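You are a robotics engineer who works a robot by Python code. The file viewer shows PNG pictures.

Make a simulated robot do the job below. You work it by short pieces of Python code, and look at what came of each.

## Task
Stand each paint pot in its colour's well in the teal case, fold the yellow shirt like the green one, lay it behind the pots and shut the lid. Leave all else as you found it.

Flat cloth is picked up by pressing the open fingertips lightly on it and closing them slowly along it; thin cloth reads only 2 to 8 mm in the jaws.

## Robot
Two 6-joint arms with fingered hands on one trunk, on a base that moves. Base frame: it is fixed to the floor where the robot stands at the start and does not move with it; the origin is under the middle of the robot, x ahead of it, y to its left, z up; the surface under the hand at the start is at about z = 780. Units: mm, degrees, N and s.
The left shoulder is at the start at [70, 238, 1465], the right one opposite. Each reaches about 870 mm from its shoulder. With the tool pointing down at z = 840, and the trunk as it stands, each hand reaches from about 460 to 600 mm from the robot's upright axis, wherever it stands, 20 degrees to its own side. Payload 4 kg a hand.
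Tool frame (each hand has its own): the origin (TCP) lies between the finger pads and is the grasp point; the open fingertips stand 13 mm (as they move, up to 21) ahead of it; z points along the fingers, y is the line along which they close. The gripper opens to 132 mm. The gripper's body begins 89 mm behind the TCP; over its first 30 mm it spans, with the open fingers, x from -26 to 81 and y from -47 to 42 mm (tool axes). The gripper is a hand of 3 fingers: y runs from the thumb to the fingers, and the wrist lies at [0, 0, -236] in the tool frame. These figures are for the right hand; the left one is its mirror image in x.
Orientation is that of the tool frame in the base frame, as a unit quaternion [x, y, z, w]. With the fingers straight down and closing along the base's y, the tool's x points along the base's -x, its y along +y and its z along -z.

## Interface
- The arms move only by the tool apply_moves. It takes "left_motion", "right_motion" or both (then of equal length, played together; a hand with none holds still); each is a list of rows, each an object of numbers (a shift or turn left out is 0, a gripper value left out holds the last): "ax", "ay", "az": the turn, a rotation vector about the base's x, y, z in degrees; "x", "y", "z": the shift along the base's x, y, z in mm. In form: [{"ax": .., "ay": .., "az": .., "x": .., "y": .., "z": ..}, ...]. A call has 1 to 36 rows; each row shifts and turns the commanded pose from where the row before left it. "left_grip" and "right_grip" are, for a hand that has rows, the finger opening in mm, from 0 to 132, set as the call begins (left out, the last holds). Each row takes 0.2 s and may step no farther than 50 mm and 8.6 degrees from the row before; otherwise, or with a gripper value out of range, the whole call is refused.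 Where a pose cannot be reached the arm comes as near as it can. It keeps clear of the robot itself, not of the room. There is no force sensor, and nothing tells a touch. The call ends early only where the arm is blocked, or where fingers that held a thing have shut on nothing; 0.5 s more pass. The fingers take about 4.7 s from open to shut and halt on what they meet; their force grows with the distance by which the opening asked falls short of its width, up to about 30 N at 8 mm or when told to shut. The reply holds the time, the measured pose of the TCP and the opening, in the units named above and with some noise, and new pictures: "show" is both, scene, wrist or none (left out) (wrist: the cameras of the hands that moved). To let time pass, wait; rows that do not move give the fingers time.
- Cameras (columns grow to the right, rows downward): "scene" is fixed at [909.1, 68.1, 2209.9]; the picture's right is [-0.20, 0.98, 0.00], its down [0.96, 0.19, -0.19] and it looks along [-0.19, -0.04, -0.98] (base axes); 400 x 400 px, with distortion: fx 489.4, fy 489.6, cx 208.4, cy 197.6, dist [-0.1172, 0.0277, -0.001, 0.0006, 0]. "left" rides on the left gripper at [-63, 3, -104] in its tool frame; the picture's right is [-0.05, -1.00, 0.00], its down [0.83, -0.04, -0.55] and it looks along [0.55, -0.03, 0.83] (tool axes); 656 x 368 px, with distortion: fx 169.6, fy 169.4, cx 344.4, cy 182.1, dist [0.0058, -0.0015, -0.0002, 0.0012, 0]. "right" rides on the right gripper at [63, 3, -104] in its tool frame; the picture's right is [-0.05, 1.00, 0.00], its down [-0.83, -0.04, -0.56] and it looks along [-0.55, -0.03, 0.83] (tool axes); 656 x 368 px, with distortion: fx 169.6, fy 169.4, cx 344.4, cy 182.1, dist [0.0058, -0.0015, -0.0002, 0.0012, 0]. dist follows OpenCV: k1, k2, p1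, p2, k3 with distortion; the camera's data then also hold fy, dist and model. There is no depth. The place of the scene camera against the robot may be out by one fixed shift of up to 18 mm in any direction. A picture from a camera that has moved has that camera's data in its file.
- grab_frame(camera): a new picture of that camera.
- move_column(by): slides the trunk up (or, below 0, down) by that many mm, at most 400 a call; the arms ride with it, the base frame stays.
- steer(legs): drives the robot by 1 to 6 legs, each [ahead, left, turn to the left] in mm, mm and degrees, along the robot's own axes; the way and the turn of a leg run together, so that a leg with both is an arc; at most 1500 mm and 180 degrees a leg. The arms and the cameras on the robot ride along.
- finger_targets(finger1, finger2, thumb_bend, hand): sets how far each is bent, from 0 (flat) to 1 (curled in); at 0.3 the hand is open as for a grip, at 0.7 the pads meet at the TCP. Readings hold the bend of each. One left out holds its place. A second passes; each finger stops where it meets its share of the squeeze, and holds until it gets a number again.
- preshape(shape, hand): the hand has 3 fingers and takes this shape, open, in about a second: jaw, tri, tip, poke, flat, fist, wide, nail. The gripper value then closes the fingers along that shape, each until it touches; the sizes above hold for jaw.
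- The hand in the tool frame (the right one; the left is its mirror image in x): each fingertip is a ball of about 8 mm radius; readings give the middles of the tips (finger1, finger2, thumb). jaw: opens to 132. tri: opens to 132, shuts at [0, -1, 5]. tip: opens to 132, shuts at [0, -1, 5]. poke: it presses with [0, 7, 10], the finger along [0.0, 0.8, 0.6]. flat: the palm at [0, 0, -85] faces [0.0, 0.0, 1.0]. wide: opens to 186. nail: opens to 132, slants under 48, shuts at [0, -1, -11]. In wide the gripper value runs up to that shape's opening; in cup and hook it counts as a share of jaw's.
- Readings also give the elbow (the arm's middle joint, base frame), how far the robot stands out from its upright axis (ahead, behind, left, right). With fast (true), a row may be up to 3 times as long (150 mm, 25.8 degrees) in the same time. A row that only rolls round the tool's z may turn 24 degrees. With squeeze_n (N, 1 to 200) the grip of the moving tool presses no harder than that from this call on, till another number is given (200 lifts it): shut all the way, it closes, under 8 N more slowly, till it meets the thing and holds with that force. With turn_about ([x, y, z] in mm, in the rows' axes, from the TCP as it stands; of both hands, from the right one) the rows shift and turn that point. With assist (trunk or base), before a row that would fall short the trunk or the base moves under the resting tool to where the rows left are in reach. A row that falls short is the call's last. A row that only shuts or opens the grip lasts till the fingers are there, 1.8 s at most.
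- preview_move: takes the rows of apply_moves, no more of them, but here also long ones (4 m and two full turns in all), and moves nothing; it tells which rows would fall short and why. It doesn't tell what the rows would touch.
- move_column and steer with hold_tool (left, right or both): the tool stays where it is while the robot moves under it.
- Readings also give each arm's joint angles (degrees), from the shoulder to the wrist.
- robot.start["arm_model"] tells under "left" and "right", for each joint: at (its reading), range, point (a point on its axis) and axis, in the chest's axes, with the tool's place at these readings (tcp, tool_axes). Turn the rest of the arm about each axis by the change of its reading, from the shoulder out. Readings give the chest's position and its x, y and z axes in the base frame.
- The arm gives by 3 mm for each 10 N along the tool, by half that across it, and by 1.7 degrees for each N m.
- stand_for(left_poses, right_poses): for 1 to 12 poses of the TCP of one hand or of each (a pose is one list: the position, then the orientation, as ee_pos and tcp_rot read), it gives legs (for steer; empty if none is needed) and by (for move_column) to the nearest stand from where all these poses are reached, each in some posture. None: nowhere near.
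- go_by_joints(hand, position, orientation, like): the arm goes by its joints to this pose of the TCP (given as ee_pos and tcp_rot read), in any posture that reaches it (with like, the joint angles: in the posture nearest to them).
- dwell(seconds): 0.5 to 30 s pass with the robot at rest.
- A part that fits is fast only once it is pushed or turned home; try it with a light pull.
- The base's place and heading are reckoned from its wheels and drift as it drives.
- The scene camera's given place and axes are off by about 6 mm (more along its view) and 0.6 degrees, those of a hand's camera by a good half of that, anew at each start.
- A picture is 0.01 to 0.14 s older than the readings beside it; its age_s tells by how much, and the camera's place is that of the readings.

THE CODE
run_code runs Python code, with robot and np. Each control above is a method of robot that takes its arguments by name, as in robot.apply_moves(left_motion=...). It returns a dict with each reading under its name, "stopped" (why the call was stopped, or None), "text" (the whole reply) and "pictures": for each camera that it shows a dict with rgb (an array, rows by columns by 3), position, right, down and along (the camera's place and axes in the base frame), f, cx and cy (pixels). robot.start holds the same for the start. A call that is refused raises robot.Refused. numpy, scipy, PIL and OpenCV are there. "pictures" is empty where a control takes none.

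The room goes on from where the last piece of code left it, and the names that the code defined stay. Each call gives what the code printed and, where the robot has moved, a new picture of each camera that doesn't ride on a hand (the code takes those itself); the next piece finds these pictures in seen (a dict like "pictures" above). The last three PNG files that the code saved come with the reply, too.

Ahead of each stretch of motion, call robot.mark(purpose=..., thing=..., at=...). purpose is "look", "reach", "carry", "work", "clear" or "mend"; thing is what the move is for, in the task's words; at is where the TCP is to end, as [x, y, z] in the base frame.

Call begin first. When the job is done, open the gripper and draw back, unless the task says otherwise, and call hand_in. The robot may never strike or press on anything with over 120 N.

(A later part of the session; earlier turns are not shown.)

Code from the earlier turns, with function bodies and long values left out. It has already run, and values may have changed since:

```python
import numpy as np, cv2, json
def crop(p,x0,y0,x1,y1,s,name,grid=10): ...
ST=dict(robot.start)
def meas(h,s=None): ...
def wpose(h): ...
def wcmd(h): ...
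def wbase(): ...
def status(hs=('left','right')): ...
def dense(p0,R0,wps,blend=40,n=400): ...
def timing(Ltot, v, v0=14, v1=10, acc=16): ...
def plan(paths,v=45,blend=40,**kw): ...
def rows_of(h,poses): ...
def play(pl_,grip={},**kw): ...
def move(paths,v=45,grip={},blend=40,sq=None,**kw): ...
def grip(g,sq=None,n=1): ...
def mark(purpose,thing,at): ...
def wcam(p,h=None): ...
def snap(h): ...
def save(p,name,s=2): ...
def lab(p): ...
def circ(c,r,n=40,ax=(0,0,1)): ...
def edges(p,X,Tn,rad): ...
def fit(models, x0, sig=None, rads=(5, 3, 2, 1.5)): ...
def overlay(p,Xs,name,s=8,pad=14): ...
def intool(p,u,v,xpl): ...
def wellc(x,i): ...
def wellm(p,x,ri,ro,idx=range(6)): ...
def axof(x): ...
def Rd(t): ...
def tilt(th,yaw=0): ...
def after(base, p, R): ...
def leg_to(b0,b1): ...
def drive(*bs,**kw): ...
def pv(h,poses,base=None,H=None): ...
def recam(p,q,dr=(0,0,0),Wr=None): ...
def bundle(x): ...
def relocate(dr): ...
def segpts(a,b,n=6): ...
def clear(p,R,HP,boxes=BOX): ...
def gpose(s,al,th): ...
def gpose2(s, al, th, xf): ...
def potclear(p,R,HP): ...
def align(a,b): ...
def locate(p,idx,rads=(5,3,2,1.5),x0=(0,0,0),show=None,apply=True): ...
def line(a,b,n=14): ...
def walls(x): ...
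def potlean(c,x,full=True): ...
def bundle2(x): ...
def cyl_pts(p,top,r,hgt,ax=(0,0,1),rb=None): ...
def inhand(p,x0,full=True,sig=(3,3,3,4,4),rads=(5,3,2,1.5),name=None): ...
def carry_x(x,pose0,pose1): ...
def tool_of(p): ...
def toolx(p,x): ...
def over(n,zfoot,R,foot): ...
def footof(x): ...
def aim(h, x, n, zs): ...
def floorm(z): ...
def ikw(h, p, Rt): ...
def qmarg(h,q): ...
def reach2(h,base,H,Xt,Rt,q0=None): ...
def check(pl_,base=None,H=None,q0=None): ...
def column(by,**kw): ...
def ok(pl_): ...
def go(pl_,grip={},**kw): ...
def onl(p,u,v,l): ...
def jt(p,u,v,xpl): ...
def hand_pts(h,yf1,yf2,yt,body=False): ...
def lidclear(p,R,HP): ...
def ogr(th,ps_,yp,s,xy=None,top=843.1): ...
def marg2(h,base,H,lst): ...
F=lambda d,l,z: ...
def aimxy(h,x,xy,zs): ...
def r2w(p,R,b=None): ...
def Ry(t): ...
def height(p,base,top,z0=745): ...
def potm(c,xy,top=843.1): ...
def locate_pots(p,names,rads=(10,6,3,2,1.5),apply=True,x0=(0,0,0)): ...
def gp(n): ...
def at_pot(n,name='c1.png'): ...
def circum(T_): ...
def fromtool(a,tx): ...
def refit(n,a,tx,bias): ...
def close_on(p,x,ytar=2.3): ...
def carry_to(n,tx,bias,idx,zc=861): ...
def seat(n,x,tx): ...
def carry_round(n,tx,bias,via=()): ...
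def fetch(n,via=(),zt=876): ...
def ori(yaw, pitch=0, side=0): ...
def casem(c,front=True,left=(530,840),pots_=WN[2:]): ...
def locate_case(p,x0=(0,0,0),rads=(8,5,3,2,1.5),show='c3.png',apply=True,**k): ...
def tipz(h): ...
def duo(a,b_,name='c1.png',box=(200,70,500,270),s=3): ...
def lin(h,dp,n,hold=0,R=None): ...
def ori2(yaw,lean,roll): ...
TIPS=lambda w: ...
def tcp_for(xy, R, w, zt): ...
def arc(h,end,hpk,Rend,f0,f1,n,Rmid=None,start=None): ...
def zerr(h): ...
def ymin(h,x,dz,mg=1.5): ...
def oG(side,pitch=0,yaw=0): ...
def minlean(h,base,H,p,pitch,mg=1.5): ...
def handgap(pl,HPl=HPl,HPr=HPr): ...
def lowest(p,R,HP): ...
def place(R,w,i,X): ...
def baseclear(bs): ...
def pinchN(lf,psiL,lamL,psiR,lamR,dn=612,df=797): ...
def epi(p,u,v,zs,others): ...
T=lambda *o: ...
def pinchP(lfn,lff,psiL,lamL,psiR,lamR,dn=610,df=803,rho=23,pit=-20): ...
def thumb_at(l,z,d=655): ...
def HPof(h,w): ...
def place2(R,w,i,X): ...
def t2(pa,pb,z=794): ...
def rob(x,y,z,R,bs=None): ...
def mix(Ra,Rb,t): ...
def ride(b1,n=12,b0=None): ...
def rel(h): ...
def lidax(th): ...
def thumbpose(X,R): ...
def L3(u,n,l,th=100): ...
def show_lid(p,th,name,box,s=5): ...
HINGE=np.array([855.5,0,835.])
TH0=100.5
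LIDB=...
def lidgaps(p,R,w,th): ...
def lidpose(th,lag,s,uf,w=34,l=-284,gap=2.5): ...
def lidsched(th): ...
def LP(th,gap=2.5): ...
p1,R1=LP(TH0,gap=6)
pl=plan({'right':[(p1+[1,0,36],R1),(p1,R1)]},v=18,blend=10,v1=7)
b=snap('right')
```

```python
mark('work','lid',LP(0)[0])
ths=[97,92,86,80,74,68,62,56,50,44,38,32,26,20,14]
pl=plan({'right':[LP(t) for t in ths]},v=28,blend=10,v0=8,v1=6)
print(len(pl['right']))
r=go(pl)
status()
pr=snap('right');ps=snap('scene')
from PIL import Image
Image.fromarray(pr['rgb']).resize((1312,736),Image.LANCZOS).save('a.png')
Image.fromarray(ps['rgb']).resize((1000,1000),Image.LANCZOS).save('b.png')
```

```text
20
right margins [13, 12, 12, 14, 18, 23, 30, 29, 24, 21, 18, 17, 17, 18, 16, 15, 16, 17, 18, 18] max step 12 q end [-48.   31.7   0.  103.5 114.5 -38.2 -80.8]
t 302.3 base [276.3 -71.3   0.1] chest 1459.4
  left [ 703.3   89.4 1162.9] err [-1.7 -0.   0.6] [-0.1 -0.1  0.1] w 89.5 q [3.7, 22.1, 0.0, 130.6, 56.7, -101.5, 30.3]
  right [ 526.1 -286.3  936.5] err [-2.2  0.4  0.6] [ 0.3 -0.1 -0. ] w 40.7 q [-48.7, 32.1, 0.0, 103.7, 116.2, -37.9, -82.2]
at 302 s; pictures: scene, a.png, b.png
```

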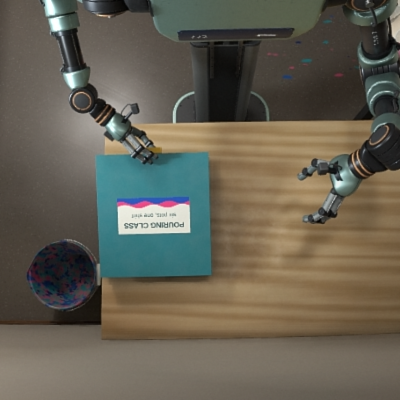

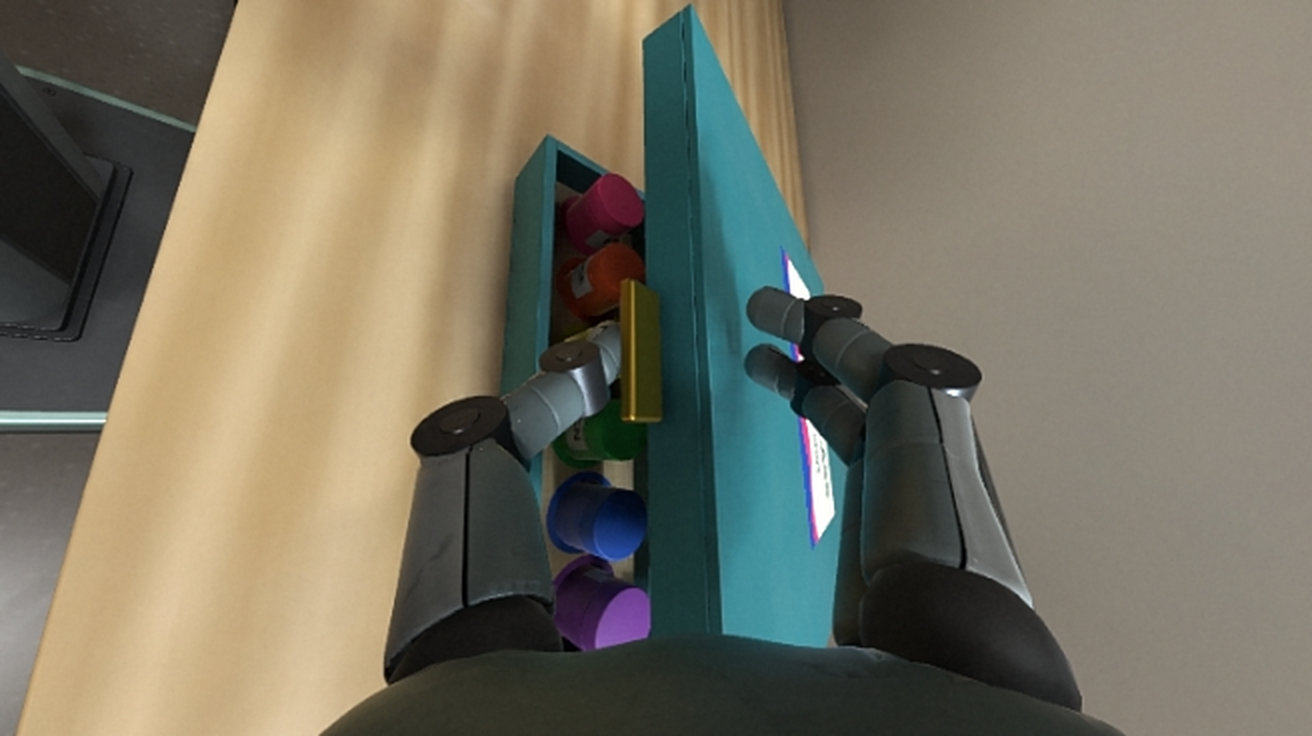

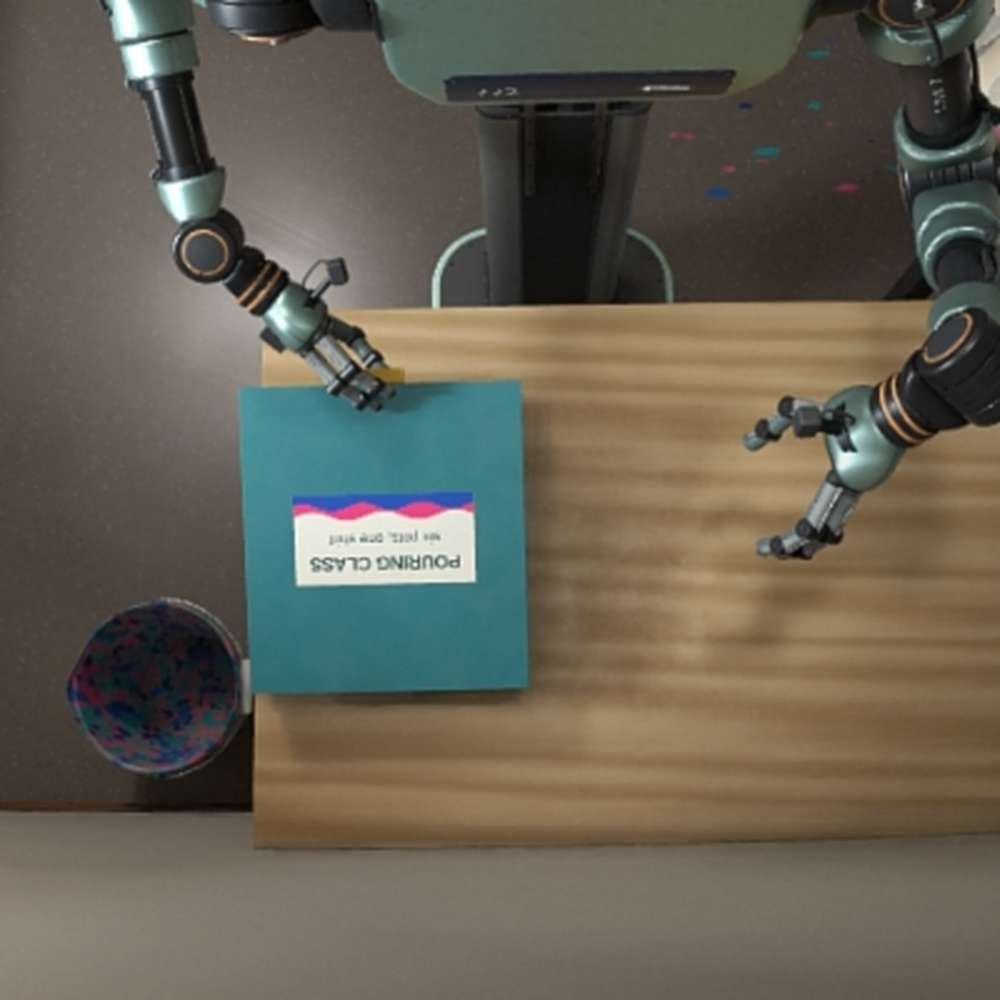

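```python
show_lid(pr,13.7,'a.png',(200,0,460,368),3)
p,R=wpose('right');print(lidgaps(p,R,40.7,13.7))
for k in ST:
    if 'right' in k: print(k,ST[k])
```

```text
{'f': np.float64(4.7), 't': np.float64(0.2), 'body': np.float64(34.5), 'case': np.float64(61.1), 'table': 124, 'tu': 355, 'tn': -6, 'fu': [320.0, 335.0]}
right_ee_pos [572.0, -170.0, 936.5]
right_tcp_rot [0.403, 0.756, 0.514, -0.041]
right_width 40.7
right_shape jaw
right_bend [0.58, 0.58, 0.57]
right_fingertips [[11.9, 27.9, 4.8], [-11.3, 28.7, 4.8], [-0.4, -28.8, 4.1]]
right_joint angles [-48.7, 32.1, 0.0, 103.7, 116.2, -37.9, -82.2]
right_elbow [264.0, -439.0, 1258.0]
right joints allow a turn about the tool's z of [250.0, -90.0]
at 302 s; pictures: a.png
```

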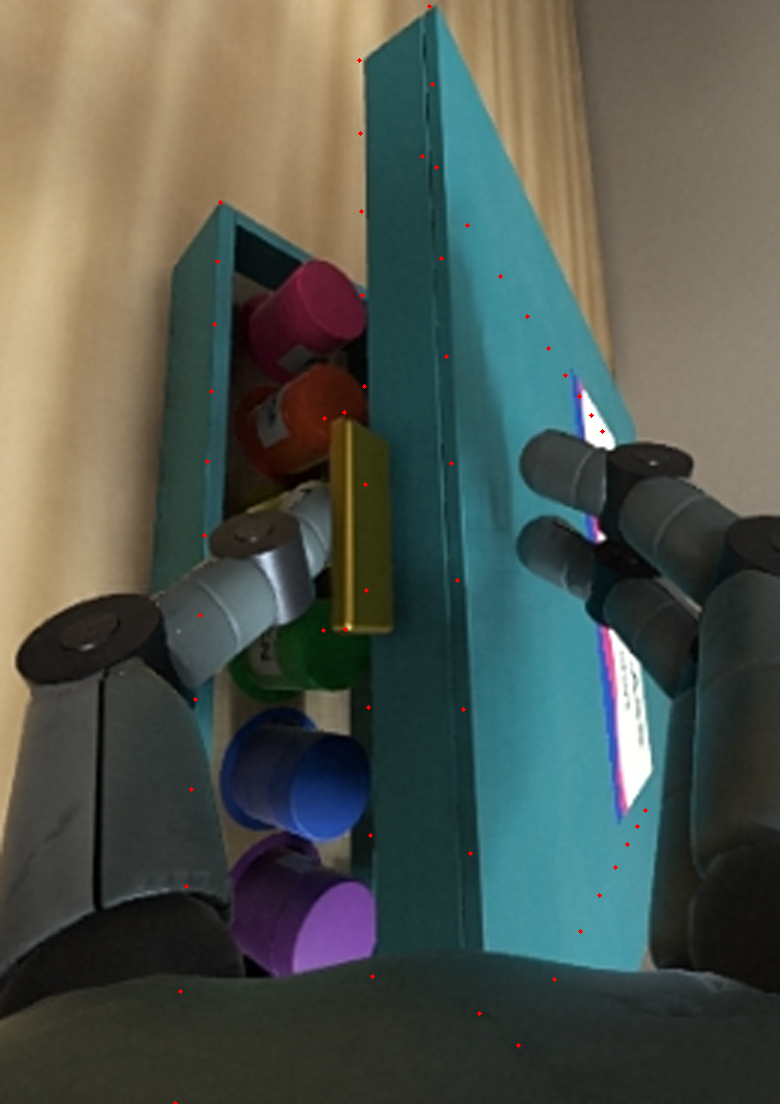

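```python
mark('work','lid',LP(0,gap=-1)[0])
pl=plan({'right':[LP(10),LP(6),LP(3),LP(0),LP(0,gap=-1)]},v=18,blend=6,v0=8,v1=3,acc=6)
print(len(pl['right']),[p.round().tolist() for p,R in pl['right']])
print(lidgaps(*LP(0,gap=-1),40,0))
r=go(pl)
status()
pr=snap('right');ps=snap('scene')
Image.fromarray(pr['rgb']).resize((1312,736),Image.LANCZOS).save('b.png')
show_lid(pr,0,'a.png',(200,0,460,368),3)
print(ST['right_fingertips'],ST['right_bend'])
```

```text
8 [[526.0, -287.0, 929.0], [523.0, -287.0, 917.0], [519.0, -287.0, 902.0], [515.0, -287.0, 886.0], [513.0, -287.0, 871.0], [511.0, -287.0, 860.0], [510.0, -287.0, 853.0], [510.0, -287.0, 851.0]]
{'f': np.float64(-0.8), 't': np.float64(4.6), 'body': np.float64(34.3), 'case': np.float64(5.0), 'table': 29, 'tu': 356, 'tn': -11, 'fu': [322.0, 336.0]}
right margins [19, 20, 22, 24, 26, 28, 28, 28] max step 7 q end [ -35.9   19.1    0.    72.6  128.3  -54.7 -118.7]
t 304.5 base [276.3 -71.3   0.1] chest 1459.4
  left [ 703.1   89.6 1162.8] err [-1.9  0.2  0.5] [-0.1 -0.1  0.1] w 89.5 q [3.7, 22.1, 0.0, 130.6, 56.7, -101.5, 30.3]
  right [ 508.2 -286.5  851.6] err [-2.   0.3  0.9] [-0.2  0.  -0.2] w 40.0 q [-36.7, 19.3, 0.0, 73.3, 129.0, -54.2, -119.2]
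[[11.9, 27.9, 4.8], [-11.3, 28.7, 4.8], [-0.4, -28.8, 4.1]] [0.58, 0.58, 0.58]
at 304 s; pictures: scene, b.png, a.png
```

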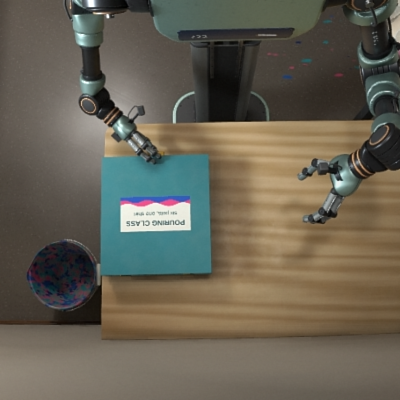

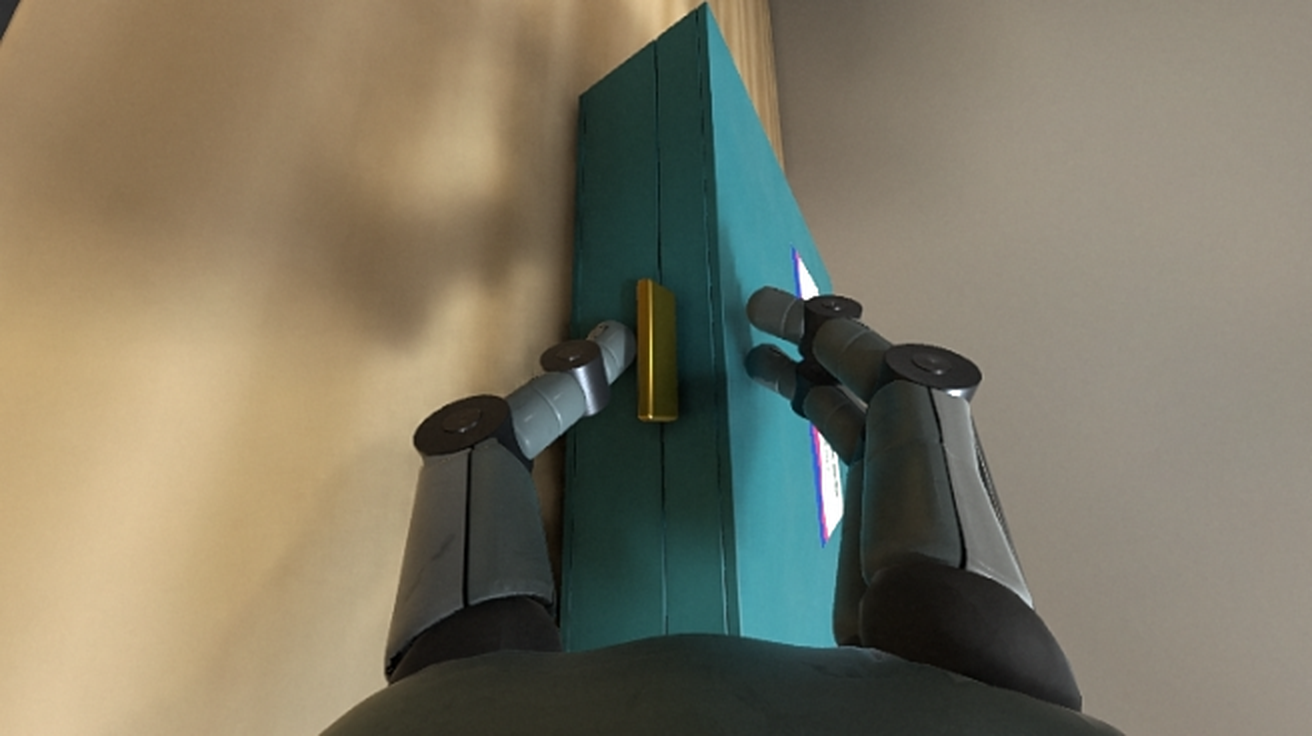

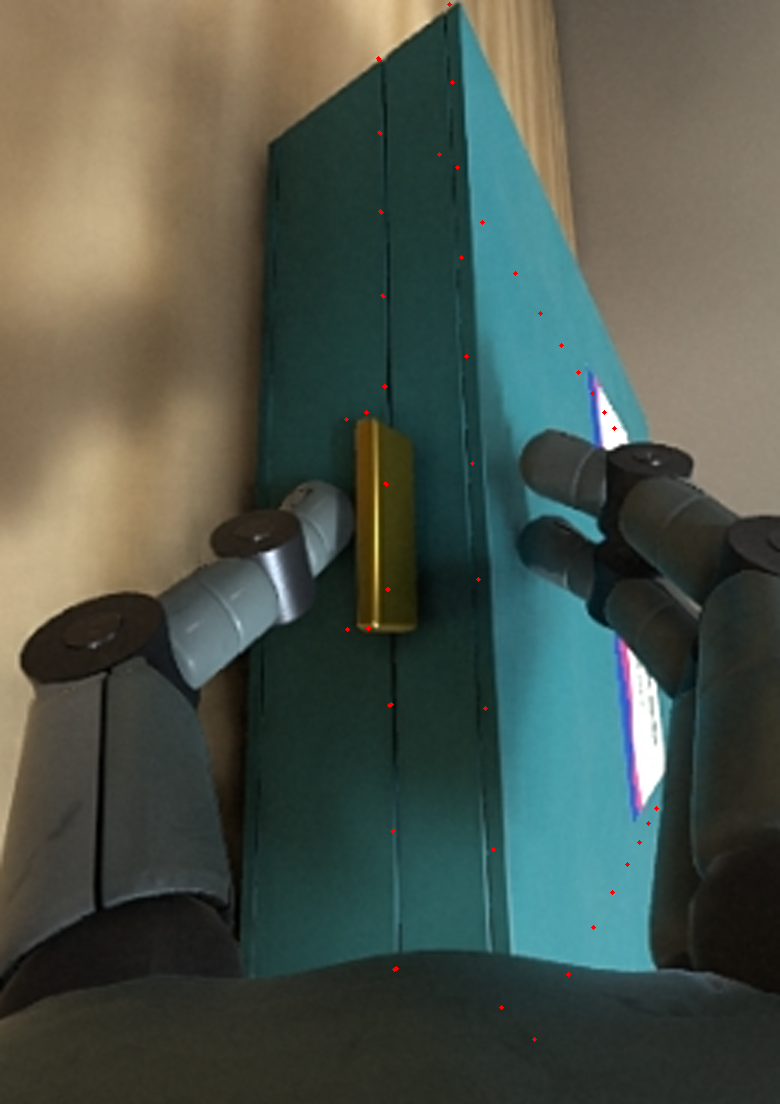

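```python
pr0=pr
p,R=wcmd('right')
mark('work','lid',p+np.array([0,0,-3.5]))
r=go({'right':[(p+np.array([0,0,-2.]),R),(p+np.array([0,0,-3.5]),R)]})
status()
pr=snap('right')
print(ST['right_fingertips'],ST['right_bend'])
a=cv2.resize(pr0['rgb'][0:330,270:410],None,fx=3,fy=3,interpolation=cv2.INTER_CUBIC)
b=cv2.resize(pr['rgb'][0:330,270:410],None,fx=3,fy=3,interpolation=cv2.INTER_CUBIC)
Image.fromarray(np.clip(np.hstack([a,b])*1.5,0,255).astype(np.uint8)).save('a.png')
```

```text
right margins [28, 28] max step 1 q end [ -35.2   18.8    0.    71.4  128.3  -55.1 -119.2]
t 305.3 base [276.2 -71.3   0.1] chest 1459.5
  left [ 702.8   89.8 1163. ] err [-2.3  0.4  0.7] [-0.1 -0.1  0.1] w 89.5 q [3.7, 22.1, 0.0, 130.6, 56.7, -101.5, 30.3]
  right [ 507.7 -286.7  848.6] err [-2.5  0.1  1.4] [-0.2  0.  -0.2] w 40.7 q [-36.1, 19.0, 0.0, 72.2, 129.1, -54.7, -119.8]
[[11.9, 27.9, 4.8], [-12.1, 30.4, 6.3], [-0.4, -28.8, 4.1]] [0.58, 0.56, 0.58]
at 305 s; pictures: scene, a.png
```

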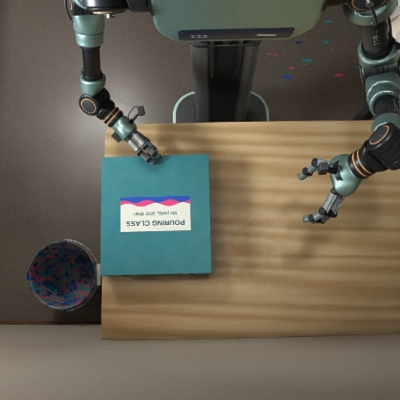

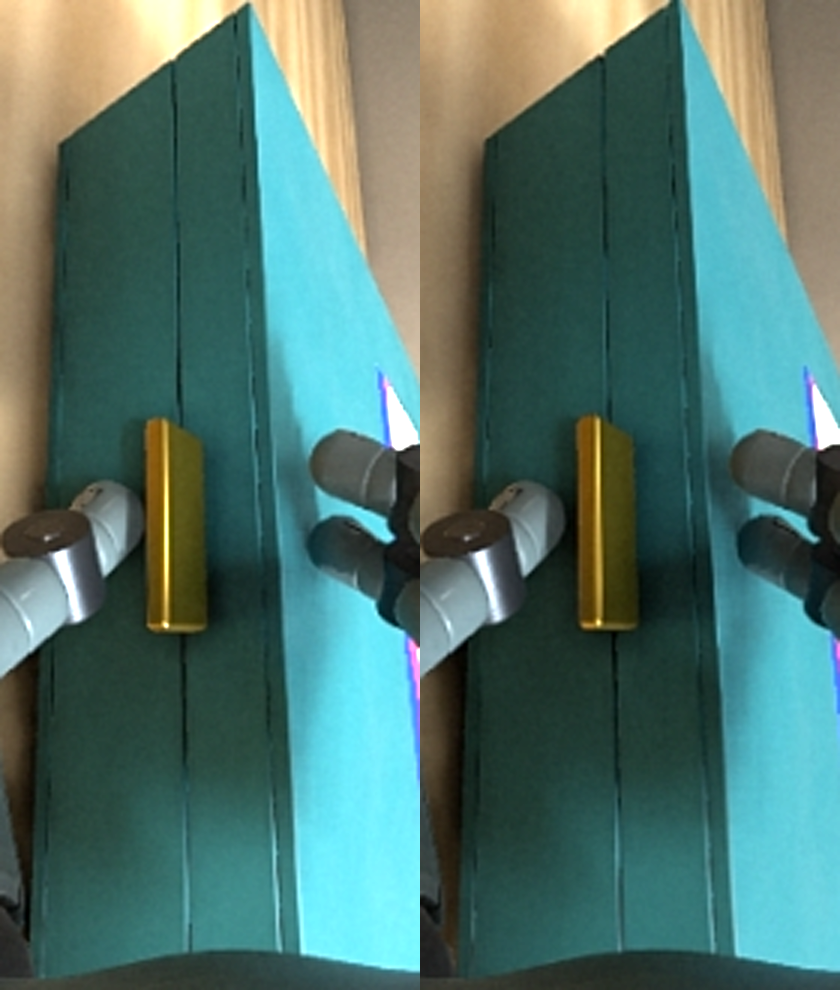

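```python
p,R=wcmd('right')
way=[(p+np.array([-8,-2,4.]),R),(p+np.array([-45,-12,6.]),R),(p+np.array([-62,-25,60.]),R),(p+np.array([-62,-35,150.]),R)]
pl=plan({'right':way},v=40,blend=18,v0=8,v1=10,acc=10)
for i,(pp,RR) in enumerate(pl['right']):
    w=min(90,40+28*.2*(i+1))
    print(pp.round(),round(w),lidgaps(pp,RR,w,0),lidgaps(pp,RR,40,0)['t'])
check(pl);print(ok(pl))
```

```text
[ 504. -288.  850.] 46 {'f': np.float64(1.2), 't': np.float64(8.7), 'body': np.float64(40.1), 'case': np.float64(12.6), 'table': 28, 'tu': 364, 'tn': -14, 'fu': [326.0, 341.0]} 6.1
[ 489. -292.  852.] 51 {'f': np.float64(5.3), 't': np.float64(17.2), 'body': np.float64(55.4), 'case': np.float64(26.8), 'table': 29, 'tu': 380, 'tn': -14, 'fu': [340.0, 355.0]} 12.0
[ 468. -299.  857.] 57 {'f': np.float64(18.7), 't': np.float64(35.1), 'body': np.float64(77.0), 'case': np.float64(43.0), 'table': 34, 'tu': 403, 'tn': -11, 'fu': [360.0, 375.0]} 29.3
[ 455. -306.  885.] 62 {'f': np.float64(50.5), 't': np.float64(46.9), 'body': np.float64(98.3), 'case': np.float64(66.9), 'table': 60, 'tu': 417, 'tn': 14, 'fu': [371.0, 386.0]} 43.6
[ 448. -313.  919.] 68 {'f': np.float64(86.0), 't': np.float64(64.9), 'body': np.float64(121.8), 'case': np.float64(85.5), 'table': 92, 'tu': 425, 'tn': 46, 'fu': [377.0, 391.0]} 66.6
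[ 448. -316.  949.] 74 {'f': np.float64(116.7), 't': np.float64(83.3), 'body': np.float64(141.8), 'case': np.float64(102.8), 'table': 119, 'tu': 426, 'tn': 73, 'fu': [375.0, 390.0]} 88.3
[ 448. -319.  972.] 79 {'f': np.float64(141.2), 't': np.float64(99.4), 'body': np.float64(159.0), 'case': np.float64(118.3), 'table': 140, 'tu': 428, 'tn': 94, 'fu': [374.0, 389.0]} 104.3
[ 448. -321.  988.] 85 {'f': np.float64(159.0), 't': np.float64(109.3), 'body': np.float64(171.6), 'case': np.float64(129.5), 'table': 153, 'tu': 429, 'tn': 107, 'fu': [373.0, 388.0]} 116.7
[ 448. -322.  997.] 90 {'f': np.float64(169.8), 't': np.float64(114.8), 'body': np.float64(178.9), 'case': np.float64(135.5), 'table': 160, 'tu': 430, 'tn': 114, 'fu': [371.0, 386.0]} 123.9
right margins [28, 28, 25, 19, 12, 7, 2, -1, -3] max step 8 q end [ -69.    45.     0.   107.5  164.   -40.1 -134.1]
right hand would fall short: row 8, 9 (row 8: joint 1 at its end (1 is at the shoulder); short by 6.0 mm and 0.0 degrees; the last pose is in reach with the trunk moved by -700.0 mm; with assist the robot looks for a place from which the rows are in reach)
right fingertips at the last pose, as now bent (base frame): [[509.0, -209.0, 1025.0], [528.0, -221.0, 1018.0], [491.0, -222.0, 971.0]]
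False
at 305 s; pictures: scene
```

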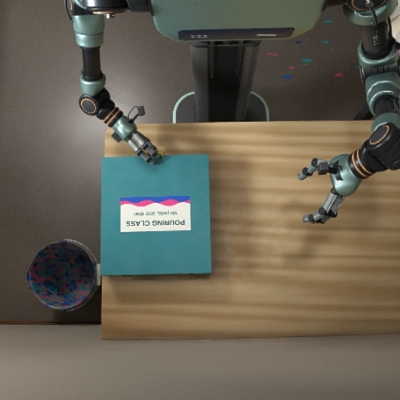

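```python
p,R=wcmd('right');q0=np.array(ST['right_joint angles']);H=ST['chest position'][2]
res=[]
for dd in (-45,-35):
  for dl in (-30,-70,-110):
    for dz in (110,140):
      for nm,R2 in (('same',R),('o45,-40',oG(-45,-40)),('o45,-25',oG(-45,-25)),('o55,-30',oG(-55,-30)),('o35,-35',oG(-35,-35))):
        way=[(p+np.array([-8,-2,4.]),R),(p+np.array([-38,-12,6.]),R),(p+np.array([dd,dl,dz]),R2)]
        pl=plan({'right':way},v=40,blend=18,v0=8,v1=10,acc=10)
        q=q0;ms=[];g=[];dq=[]
        for i,(pp,RR) in enumerate(pl['right']):
            qn,m=reach2('right',wbase(),H,pp,RR,q);ms.append(m);dq.append(np.abs(qn-q).max());q=qn
            w=min(90,40+28*.2*(i+1));G=lidgaps(pp,RR,w,0);g.append(min(G['t'],G['body']))
        res.append((round(min(ms)),dd,dl,dz,nm,len(ms),round(max(dq)),[round(x) for x in g[:6]],round(g[-1])))
for x in sorted(res,reverse=True)[:20]: print(x)
```

```text
Traceback (most recent call last):
  File "code176", line 6, in <module>
    for nm,R2 in (('same',R),('o45,-40',oG(-45,-40)),('o45,-25',oG(-45,-25)),('o55,-30',oG(-55,-30)),('o35,-35',oG(-35,-35))):
                                        ~~^^^^^^^^^
  File "code112", line 3, in oG
    def oG(side,pitch=0,yaw=0): return Rz(yaw)@Ry(pitch)@Rd(-side)@G
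                                       ~~~~~~~~~~~~~~~~~~~~~~~~~~~^~
ValueError: matmul: Input operand 1 does not have enough dimensions (has 0, gufunc core with signature (n?,k),(k,m?)->(n?,m?) requires 1)
at 305 s; pictures: none, as the robot has not moved
```

```python
p,R=wcmd('right')
G=Rd(45).T@Ry(-61).T@R
print(np.round(G,3).tolist());G=np.round(G);print(G,np.linalg.det(G))
print(LP(0)[0],np.abs(LP(0)[1]-R).max())
res=[]
for dd in (-45,-35):
  for dl in (-30,-70,-110):
    for dz in (110,140):
      for nm,R2 in (('same',R),('o45,-40',oG(-45,-40)),('o45,-25',oG(-45,-25)),('o55,-30',oG(-55,-30)),('o35,-35',oG(-35,-35))):
        way=[(p+np.array([-8,-2,4.]),R),(p+np.array([-38,-12,6.]),R),(p+np.array([dd,dl,dz]),R2)]
        pl=plan({'right':way},v=40,blend=18,v0=8,v1=10,acc=10)
        q=q0;ms=[];g_=[];dq=[]
        for i,(pp,RR) in enumerate(pl['right']):
            qn,m=reach2('right',wbase(),H,pp,RR,q);ms.append(m);dq.append(np.abs(qn-q).max());q=qn
            w=min(90,40+28*.2*(i+1));gg_=lidgaps(pp,RR,w,0);g_.append(min(gg_['t'],gg_['body']))
        res.append((round(min(ms)),dd,dl,dz,nm,len(ms),round(max(dq)),[round(x) for x in g_[:6]],round(g_[-1])))
for x in sorted(res,reverse=True)[:25]: print(x)
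```

```text
[[-0.0, 1.0, 0.0], [1.0, -0.0, 0.0], [-0.0, -0.0, -1.0]]
[[-0.  1.  0.]
 [ 1. -0.  0.]
 [-0. -0. -1.]] 1.0
[ 510.2 -286.8  854.2] 9.992007221626409e-16
(13, -35, -30, 110, 'o55,-30', 10, 11, [9, 17, 31, 33, 41, 56], 97)
(12, -35, -70, 110, 'o55,-30', 10, 11, [9, 17, 31, 33, 42, 58], 97)
(12, -35, -110, 110, 'o55,-30', 10, 10, [9, 17, 31, 34, 47, 64], 97)
(11, -45, -30, 110, 'o55,-30', 10, 11, [9, 17, 31, 35, 45, 60], 104)
(10, -45, -70, 110, 'o55,-30', 10, 10, [9, 17, 31, 35, 46, 63], 105)
(10, -45, -110, 110, 'o55,-30', 10, 10, [9, 17, 31, 36, 50, 70], 105)
(8, -35, -30, 110, 'same', 8, 8, [9, 16, 28, 29, 41, 55], 68)
(8, -35, -70, 110, 'same', 8, 7, [9, 17, 29, 30, 45, 57], 68)
(7, -35, -30, 140, 'o55,-30', 10, 12, [9, 17, 30, 33, 47, 68], 118)
(7, -35, -30, 110, 'o45,-25', 10, 14, [8, 19, 31, 34, 43, 58], 101)
(7, -45, -30, 110, 'same', 8, 8, [9, 16, 29, 32, 46, 60], 76)
(7, -45, -70, 110, 'same', 8, 7, [9, 17, 30, 33, 50, 64], 76)
(5, -35, -30, 110, 'o45,-40', 8, 12, [9, 18, 30, 35, 51, 68], 87)
(5, -45, -30, 140, 'o55,-30', 10, 11, [9, 17, 31, 36, 50, 72], 125)
(5, -45, -30, 110, 'o45,-25', 10, 14, [8, 19, 32, 36, 47, 63], 108)
(4, -35, -70, 140, 'o55,-30', 10, 11, [9, 17, 30, 33, 47, 70], 118)
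(4, -35, -70, 110, 'o45,-25', 10, 12, [8, 19, 31, 34, 44, 61], 101)
(4, -45, -30, 110, 'o45,-40', 8, 12, [9, 18, 31, 38, 56, 74], 94)
(3, -35, -30, 140, 'same', 8, 10, [8, 18, 28, 35, 56, 72], 90)
(3, -35, -70, 110, 'o45,-40', 8, 11, [9, 18, 30, 35, 54, 70], 87)
(2, -35, -110, 140, 'o55,-30', 10, 10, [9, 17, 30, 34, 52, 71], 118)
(2, -35, -110, 110, 'same', 9, 6, [9, 16, 29, 30, 46, 52], 68)
(2, -35, -110, 110, 'o45,-40', 9, 8, [9, 16, 30, 33, 52, 64], 87)
(2, -45, -70, 140, 'o55,-30', 10, 11, [9, 17, 31, 36, 51, 74], 125)
(2, -45, -70, 110, 'o45,-40', 8, 11, [9, 18, 31, 39, 59, 77], 95)
at 305 s; pictures: none, as the robot has not moved
```

```python
p,R=wcmd('right')
way=[(p+np.array([-8,-2,4.]),R),(p+np.array([-38,-12,6.]),R),(p+np.array([-42,-60,120.]),oG(-58,-30))]
pl=plan({'right':way},v=40,blend=18,v0=8,v1=10,acc=10)
for i,(pp,RR) in enumerate(pl['right']):
    w=min(90,40+28*.2*(i+1));gg_=lidgaps(pp,RR,w,0);assert min(gg_['t'],gg_['body'],gg_['case'])>5 and gg_['table']>20
mark('clear','lid',way[-1][0])
r=go(pl,grip={'right':90})
status()
pr=snap('right');pL=snap('left');ps=snap('scene')
Image.fromarray(pr['rgb']).resize((1312,736),Image.LANCZOS).save('a.png')
Image.fromarray(pL['rgb']).resize((1312,736),Image.LANCZOS).save('b.png')
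Image.fromarray(ps['rgb']).resize((1000,1000),Image.LANCZOS).save('c.png')
```

```text
right margins [28, 28, 25, 22, 19, 16, 15, 13, 12, 12] max step 10 q end [-54.4  53.3   0.   99.6 135.1 -51.  -75.2]
t 307.7 base [276.3 -71.3   0.1] chest 1459.4
  left [ 703.4   89.  1162.8] err [-1.6 -0.3  0.5] [ 0.1 -0.1  0. ] w 89.5 q [3.7, 22.2, 0.0, 130.6, 56.7, -101.5, 30.3]
  right [ 466.3 -346.9  968.3] err [-1.9 -0.1  1.1] [-0.1  0.  -0.1] w 88.9 q [-55.8, 54.4, 0.0, 100.3, 137.2, -50.0, -76.8]
at 308 s; pictures: scene, a.png, b.png, c.png
```

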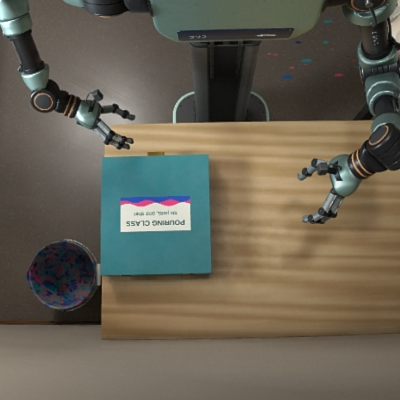

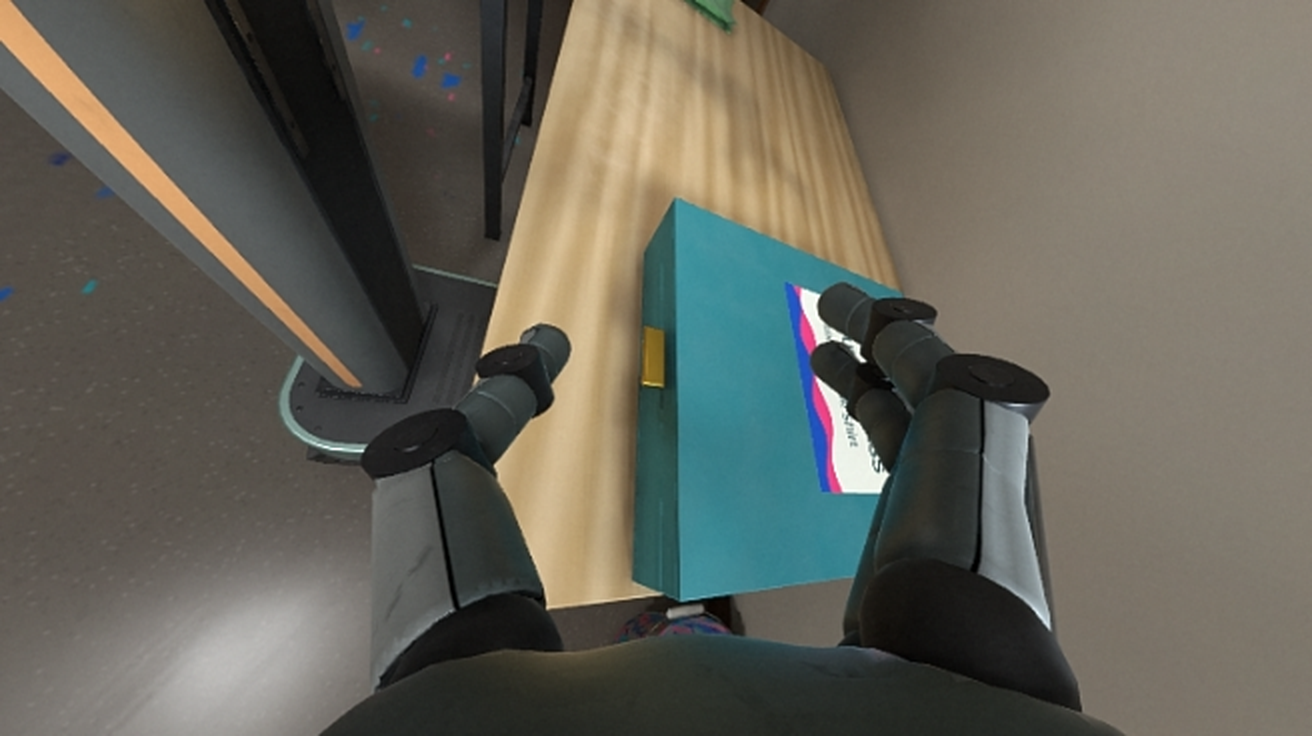

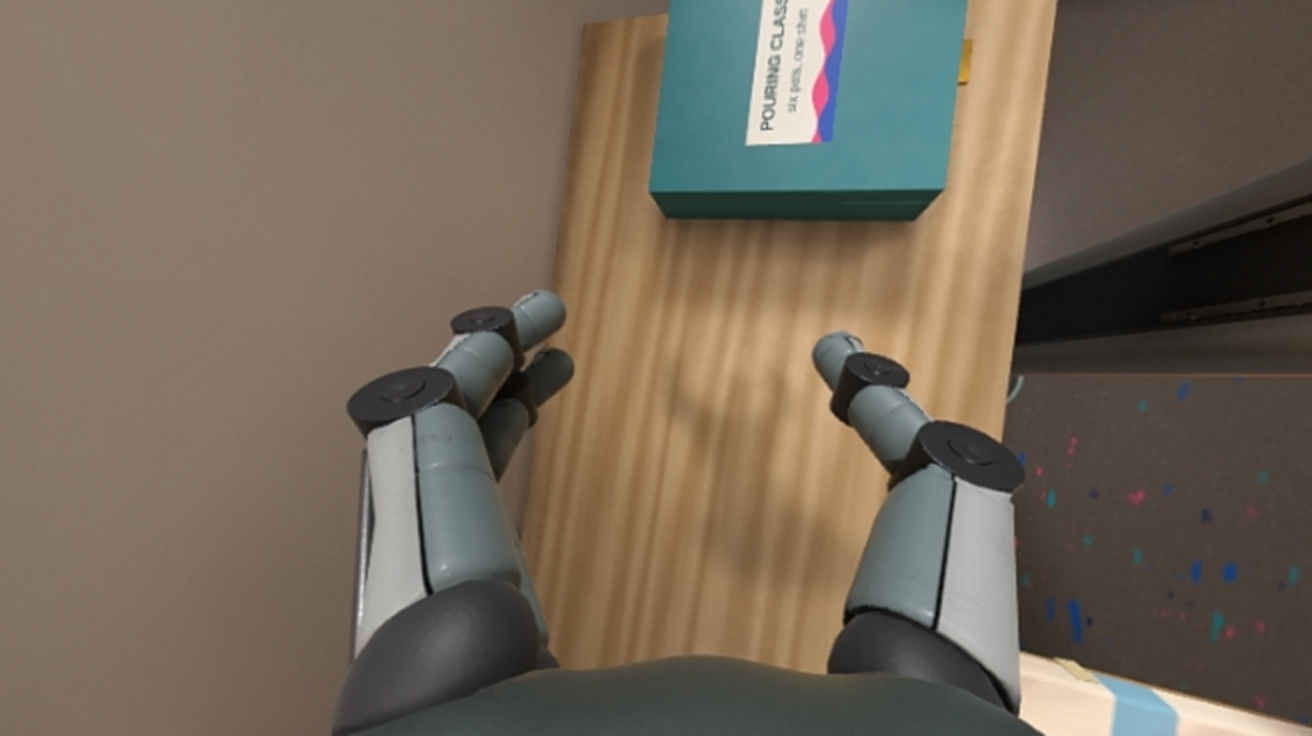

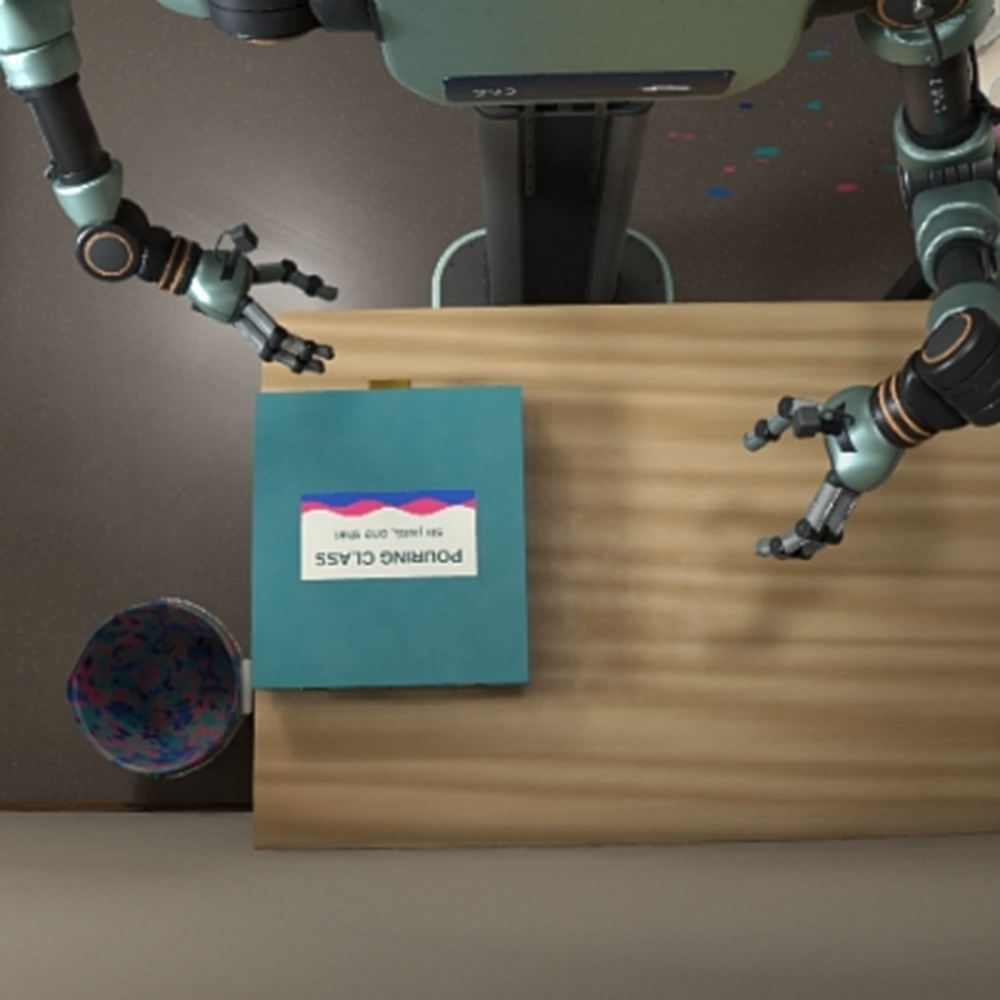

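```python
s0=robot.start['pictures']['scene']['rgb'] if 'scene' in robot.start.get('pictures',{}) else None
if s0 is not None:
    Image.fromarray(np.hstack([s0,ps['rgb']])).resize((1600,800),Image.LANCZOS).save('a.png')
b=cv2.resize(pL['rgb'][0:130,310:500],None,fx=5,fy=5,interpolation=cv2.INTER_CUBIC)
Image.fromarray(np.clip(b*1.4,0,255).astype(np.uint8)).save('b.png')
show_lid(pr,0,'c.png',(290,80,460,320),4)
```

```text
at 308 s; pictures: a.png, b.png, c.png
```

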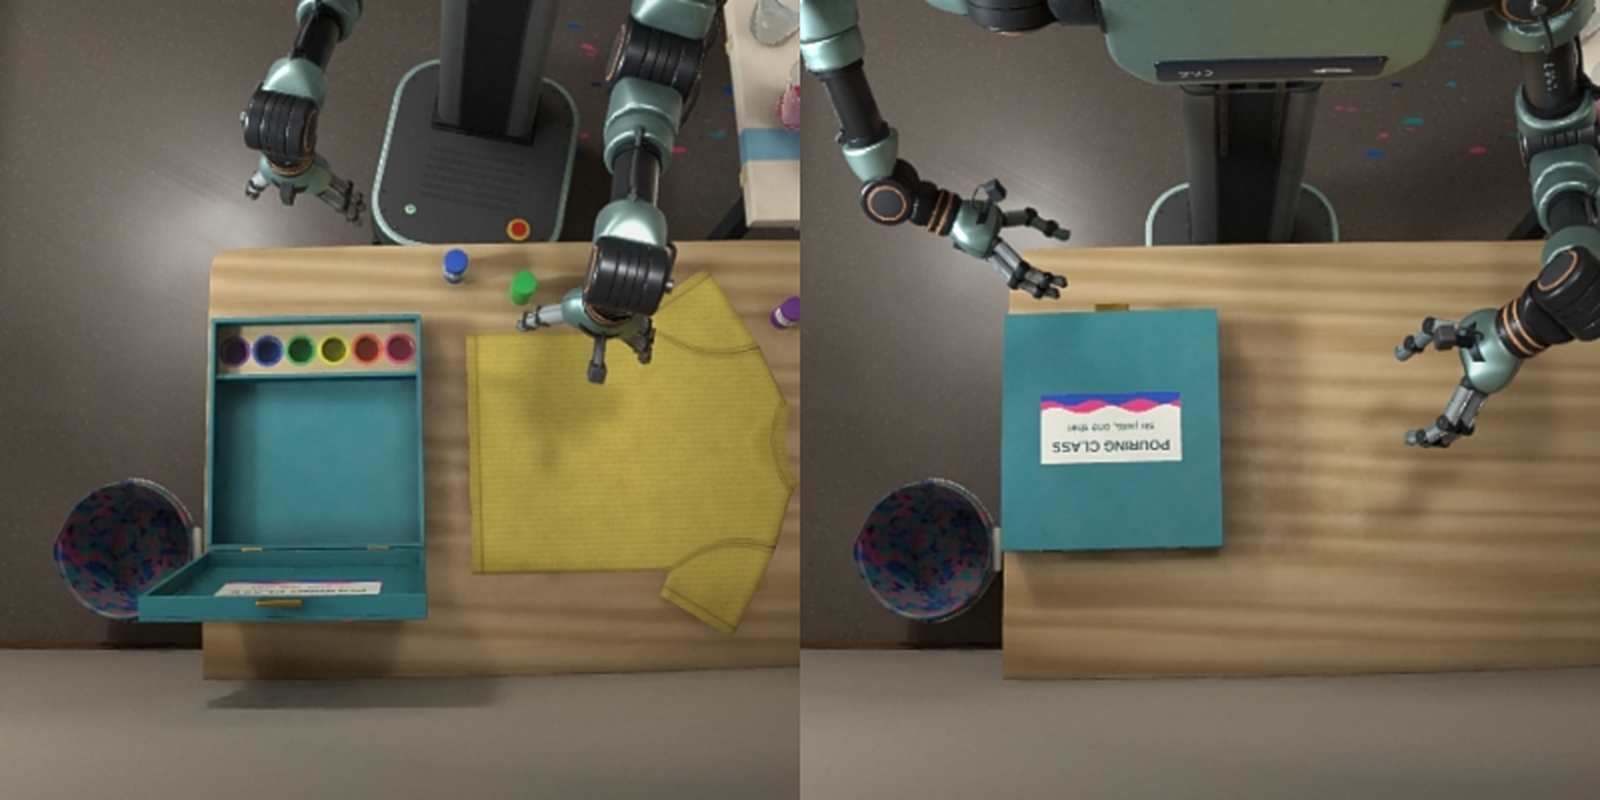

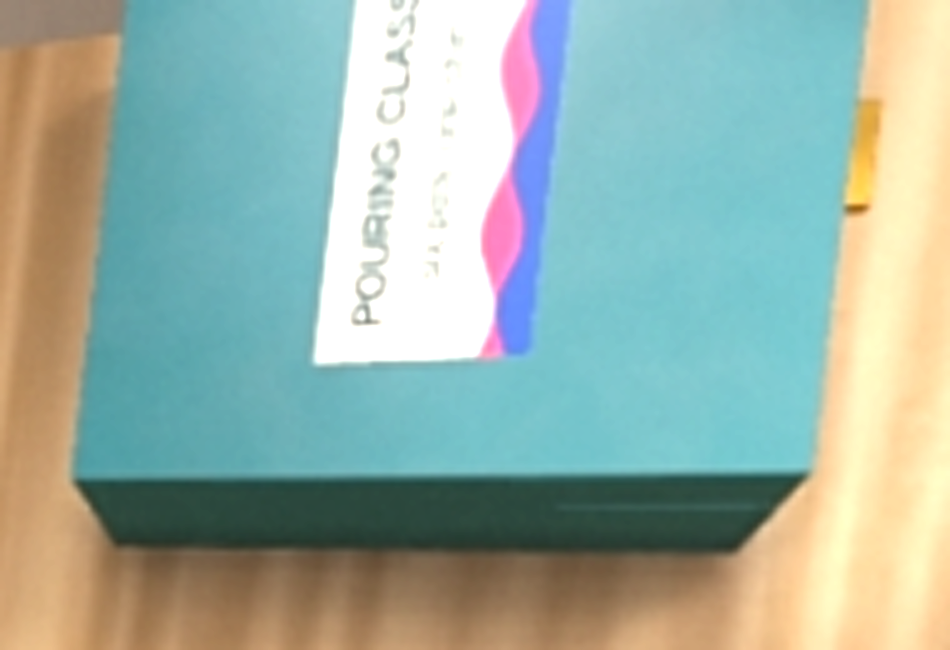

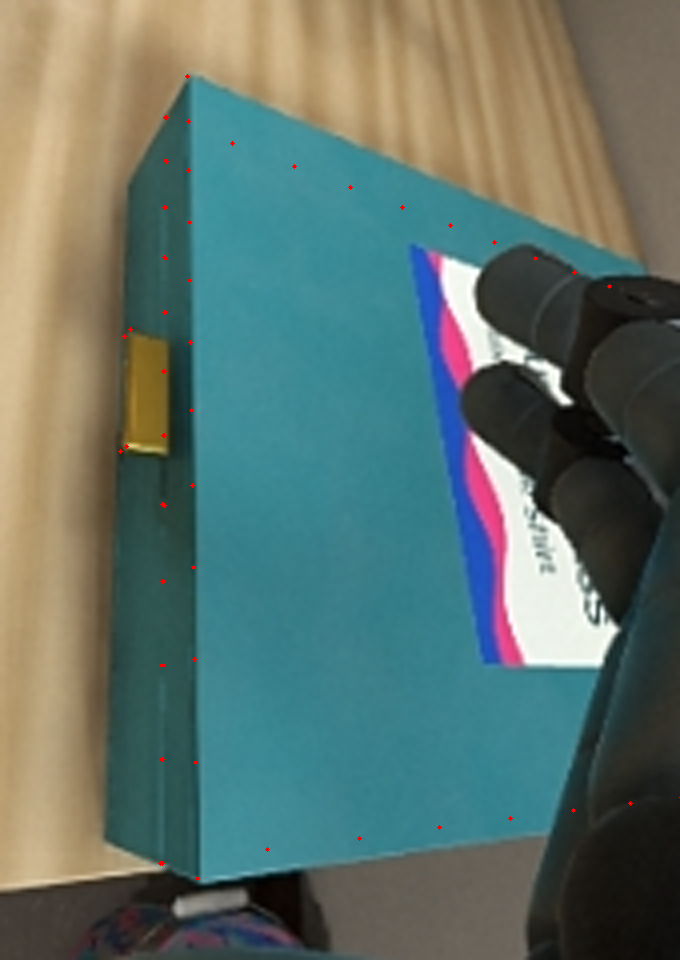

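Request:
hand_in()

```text
Handed in.
```

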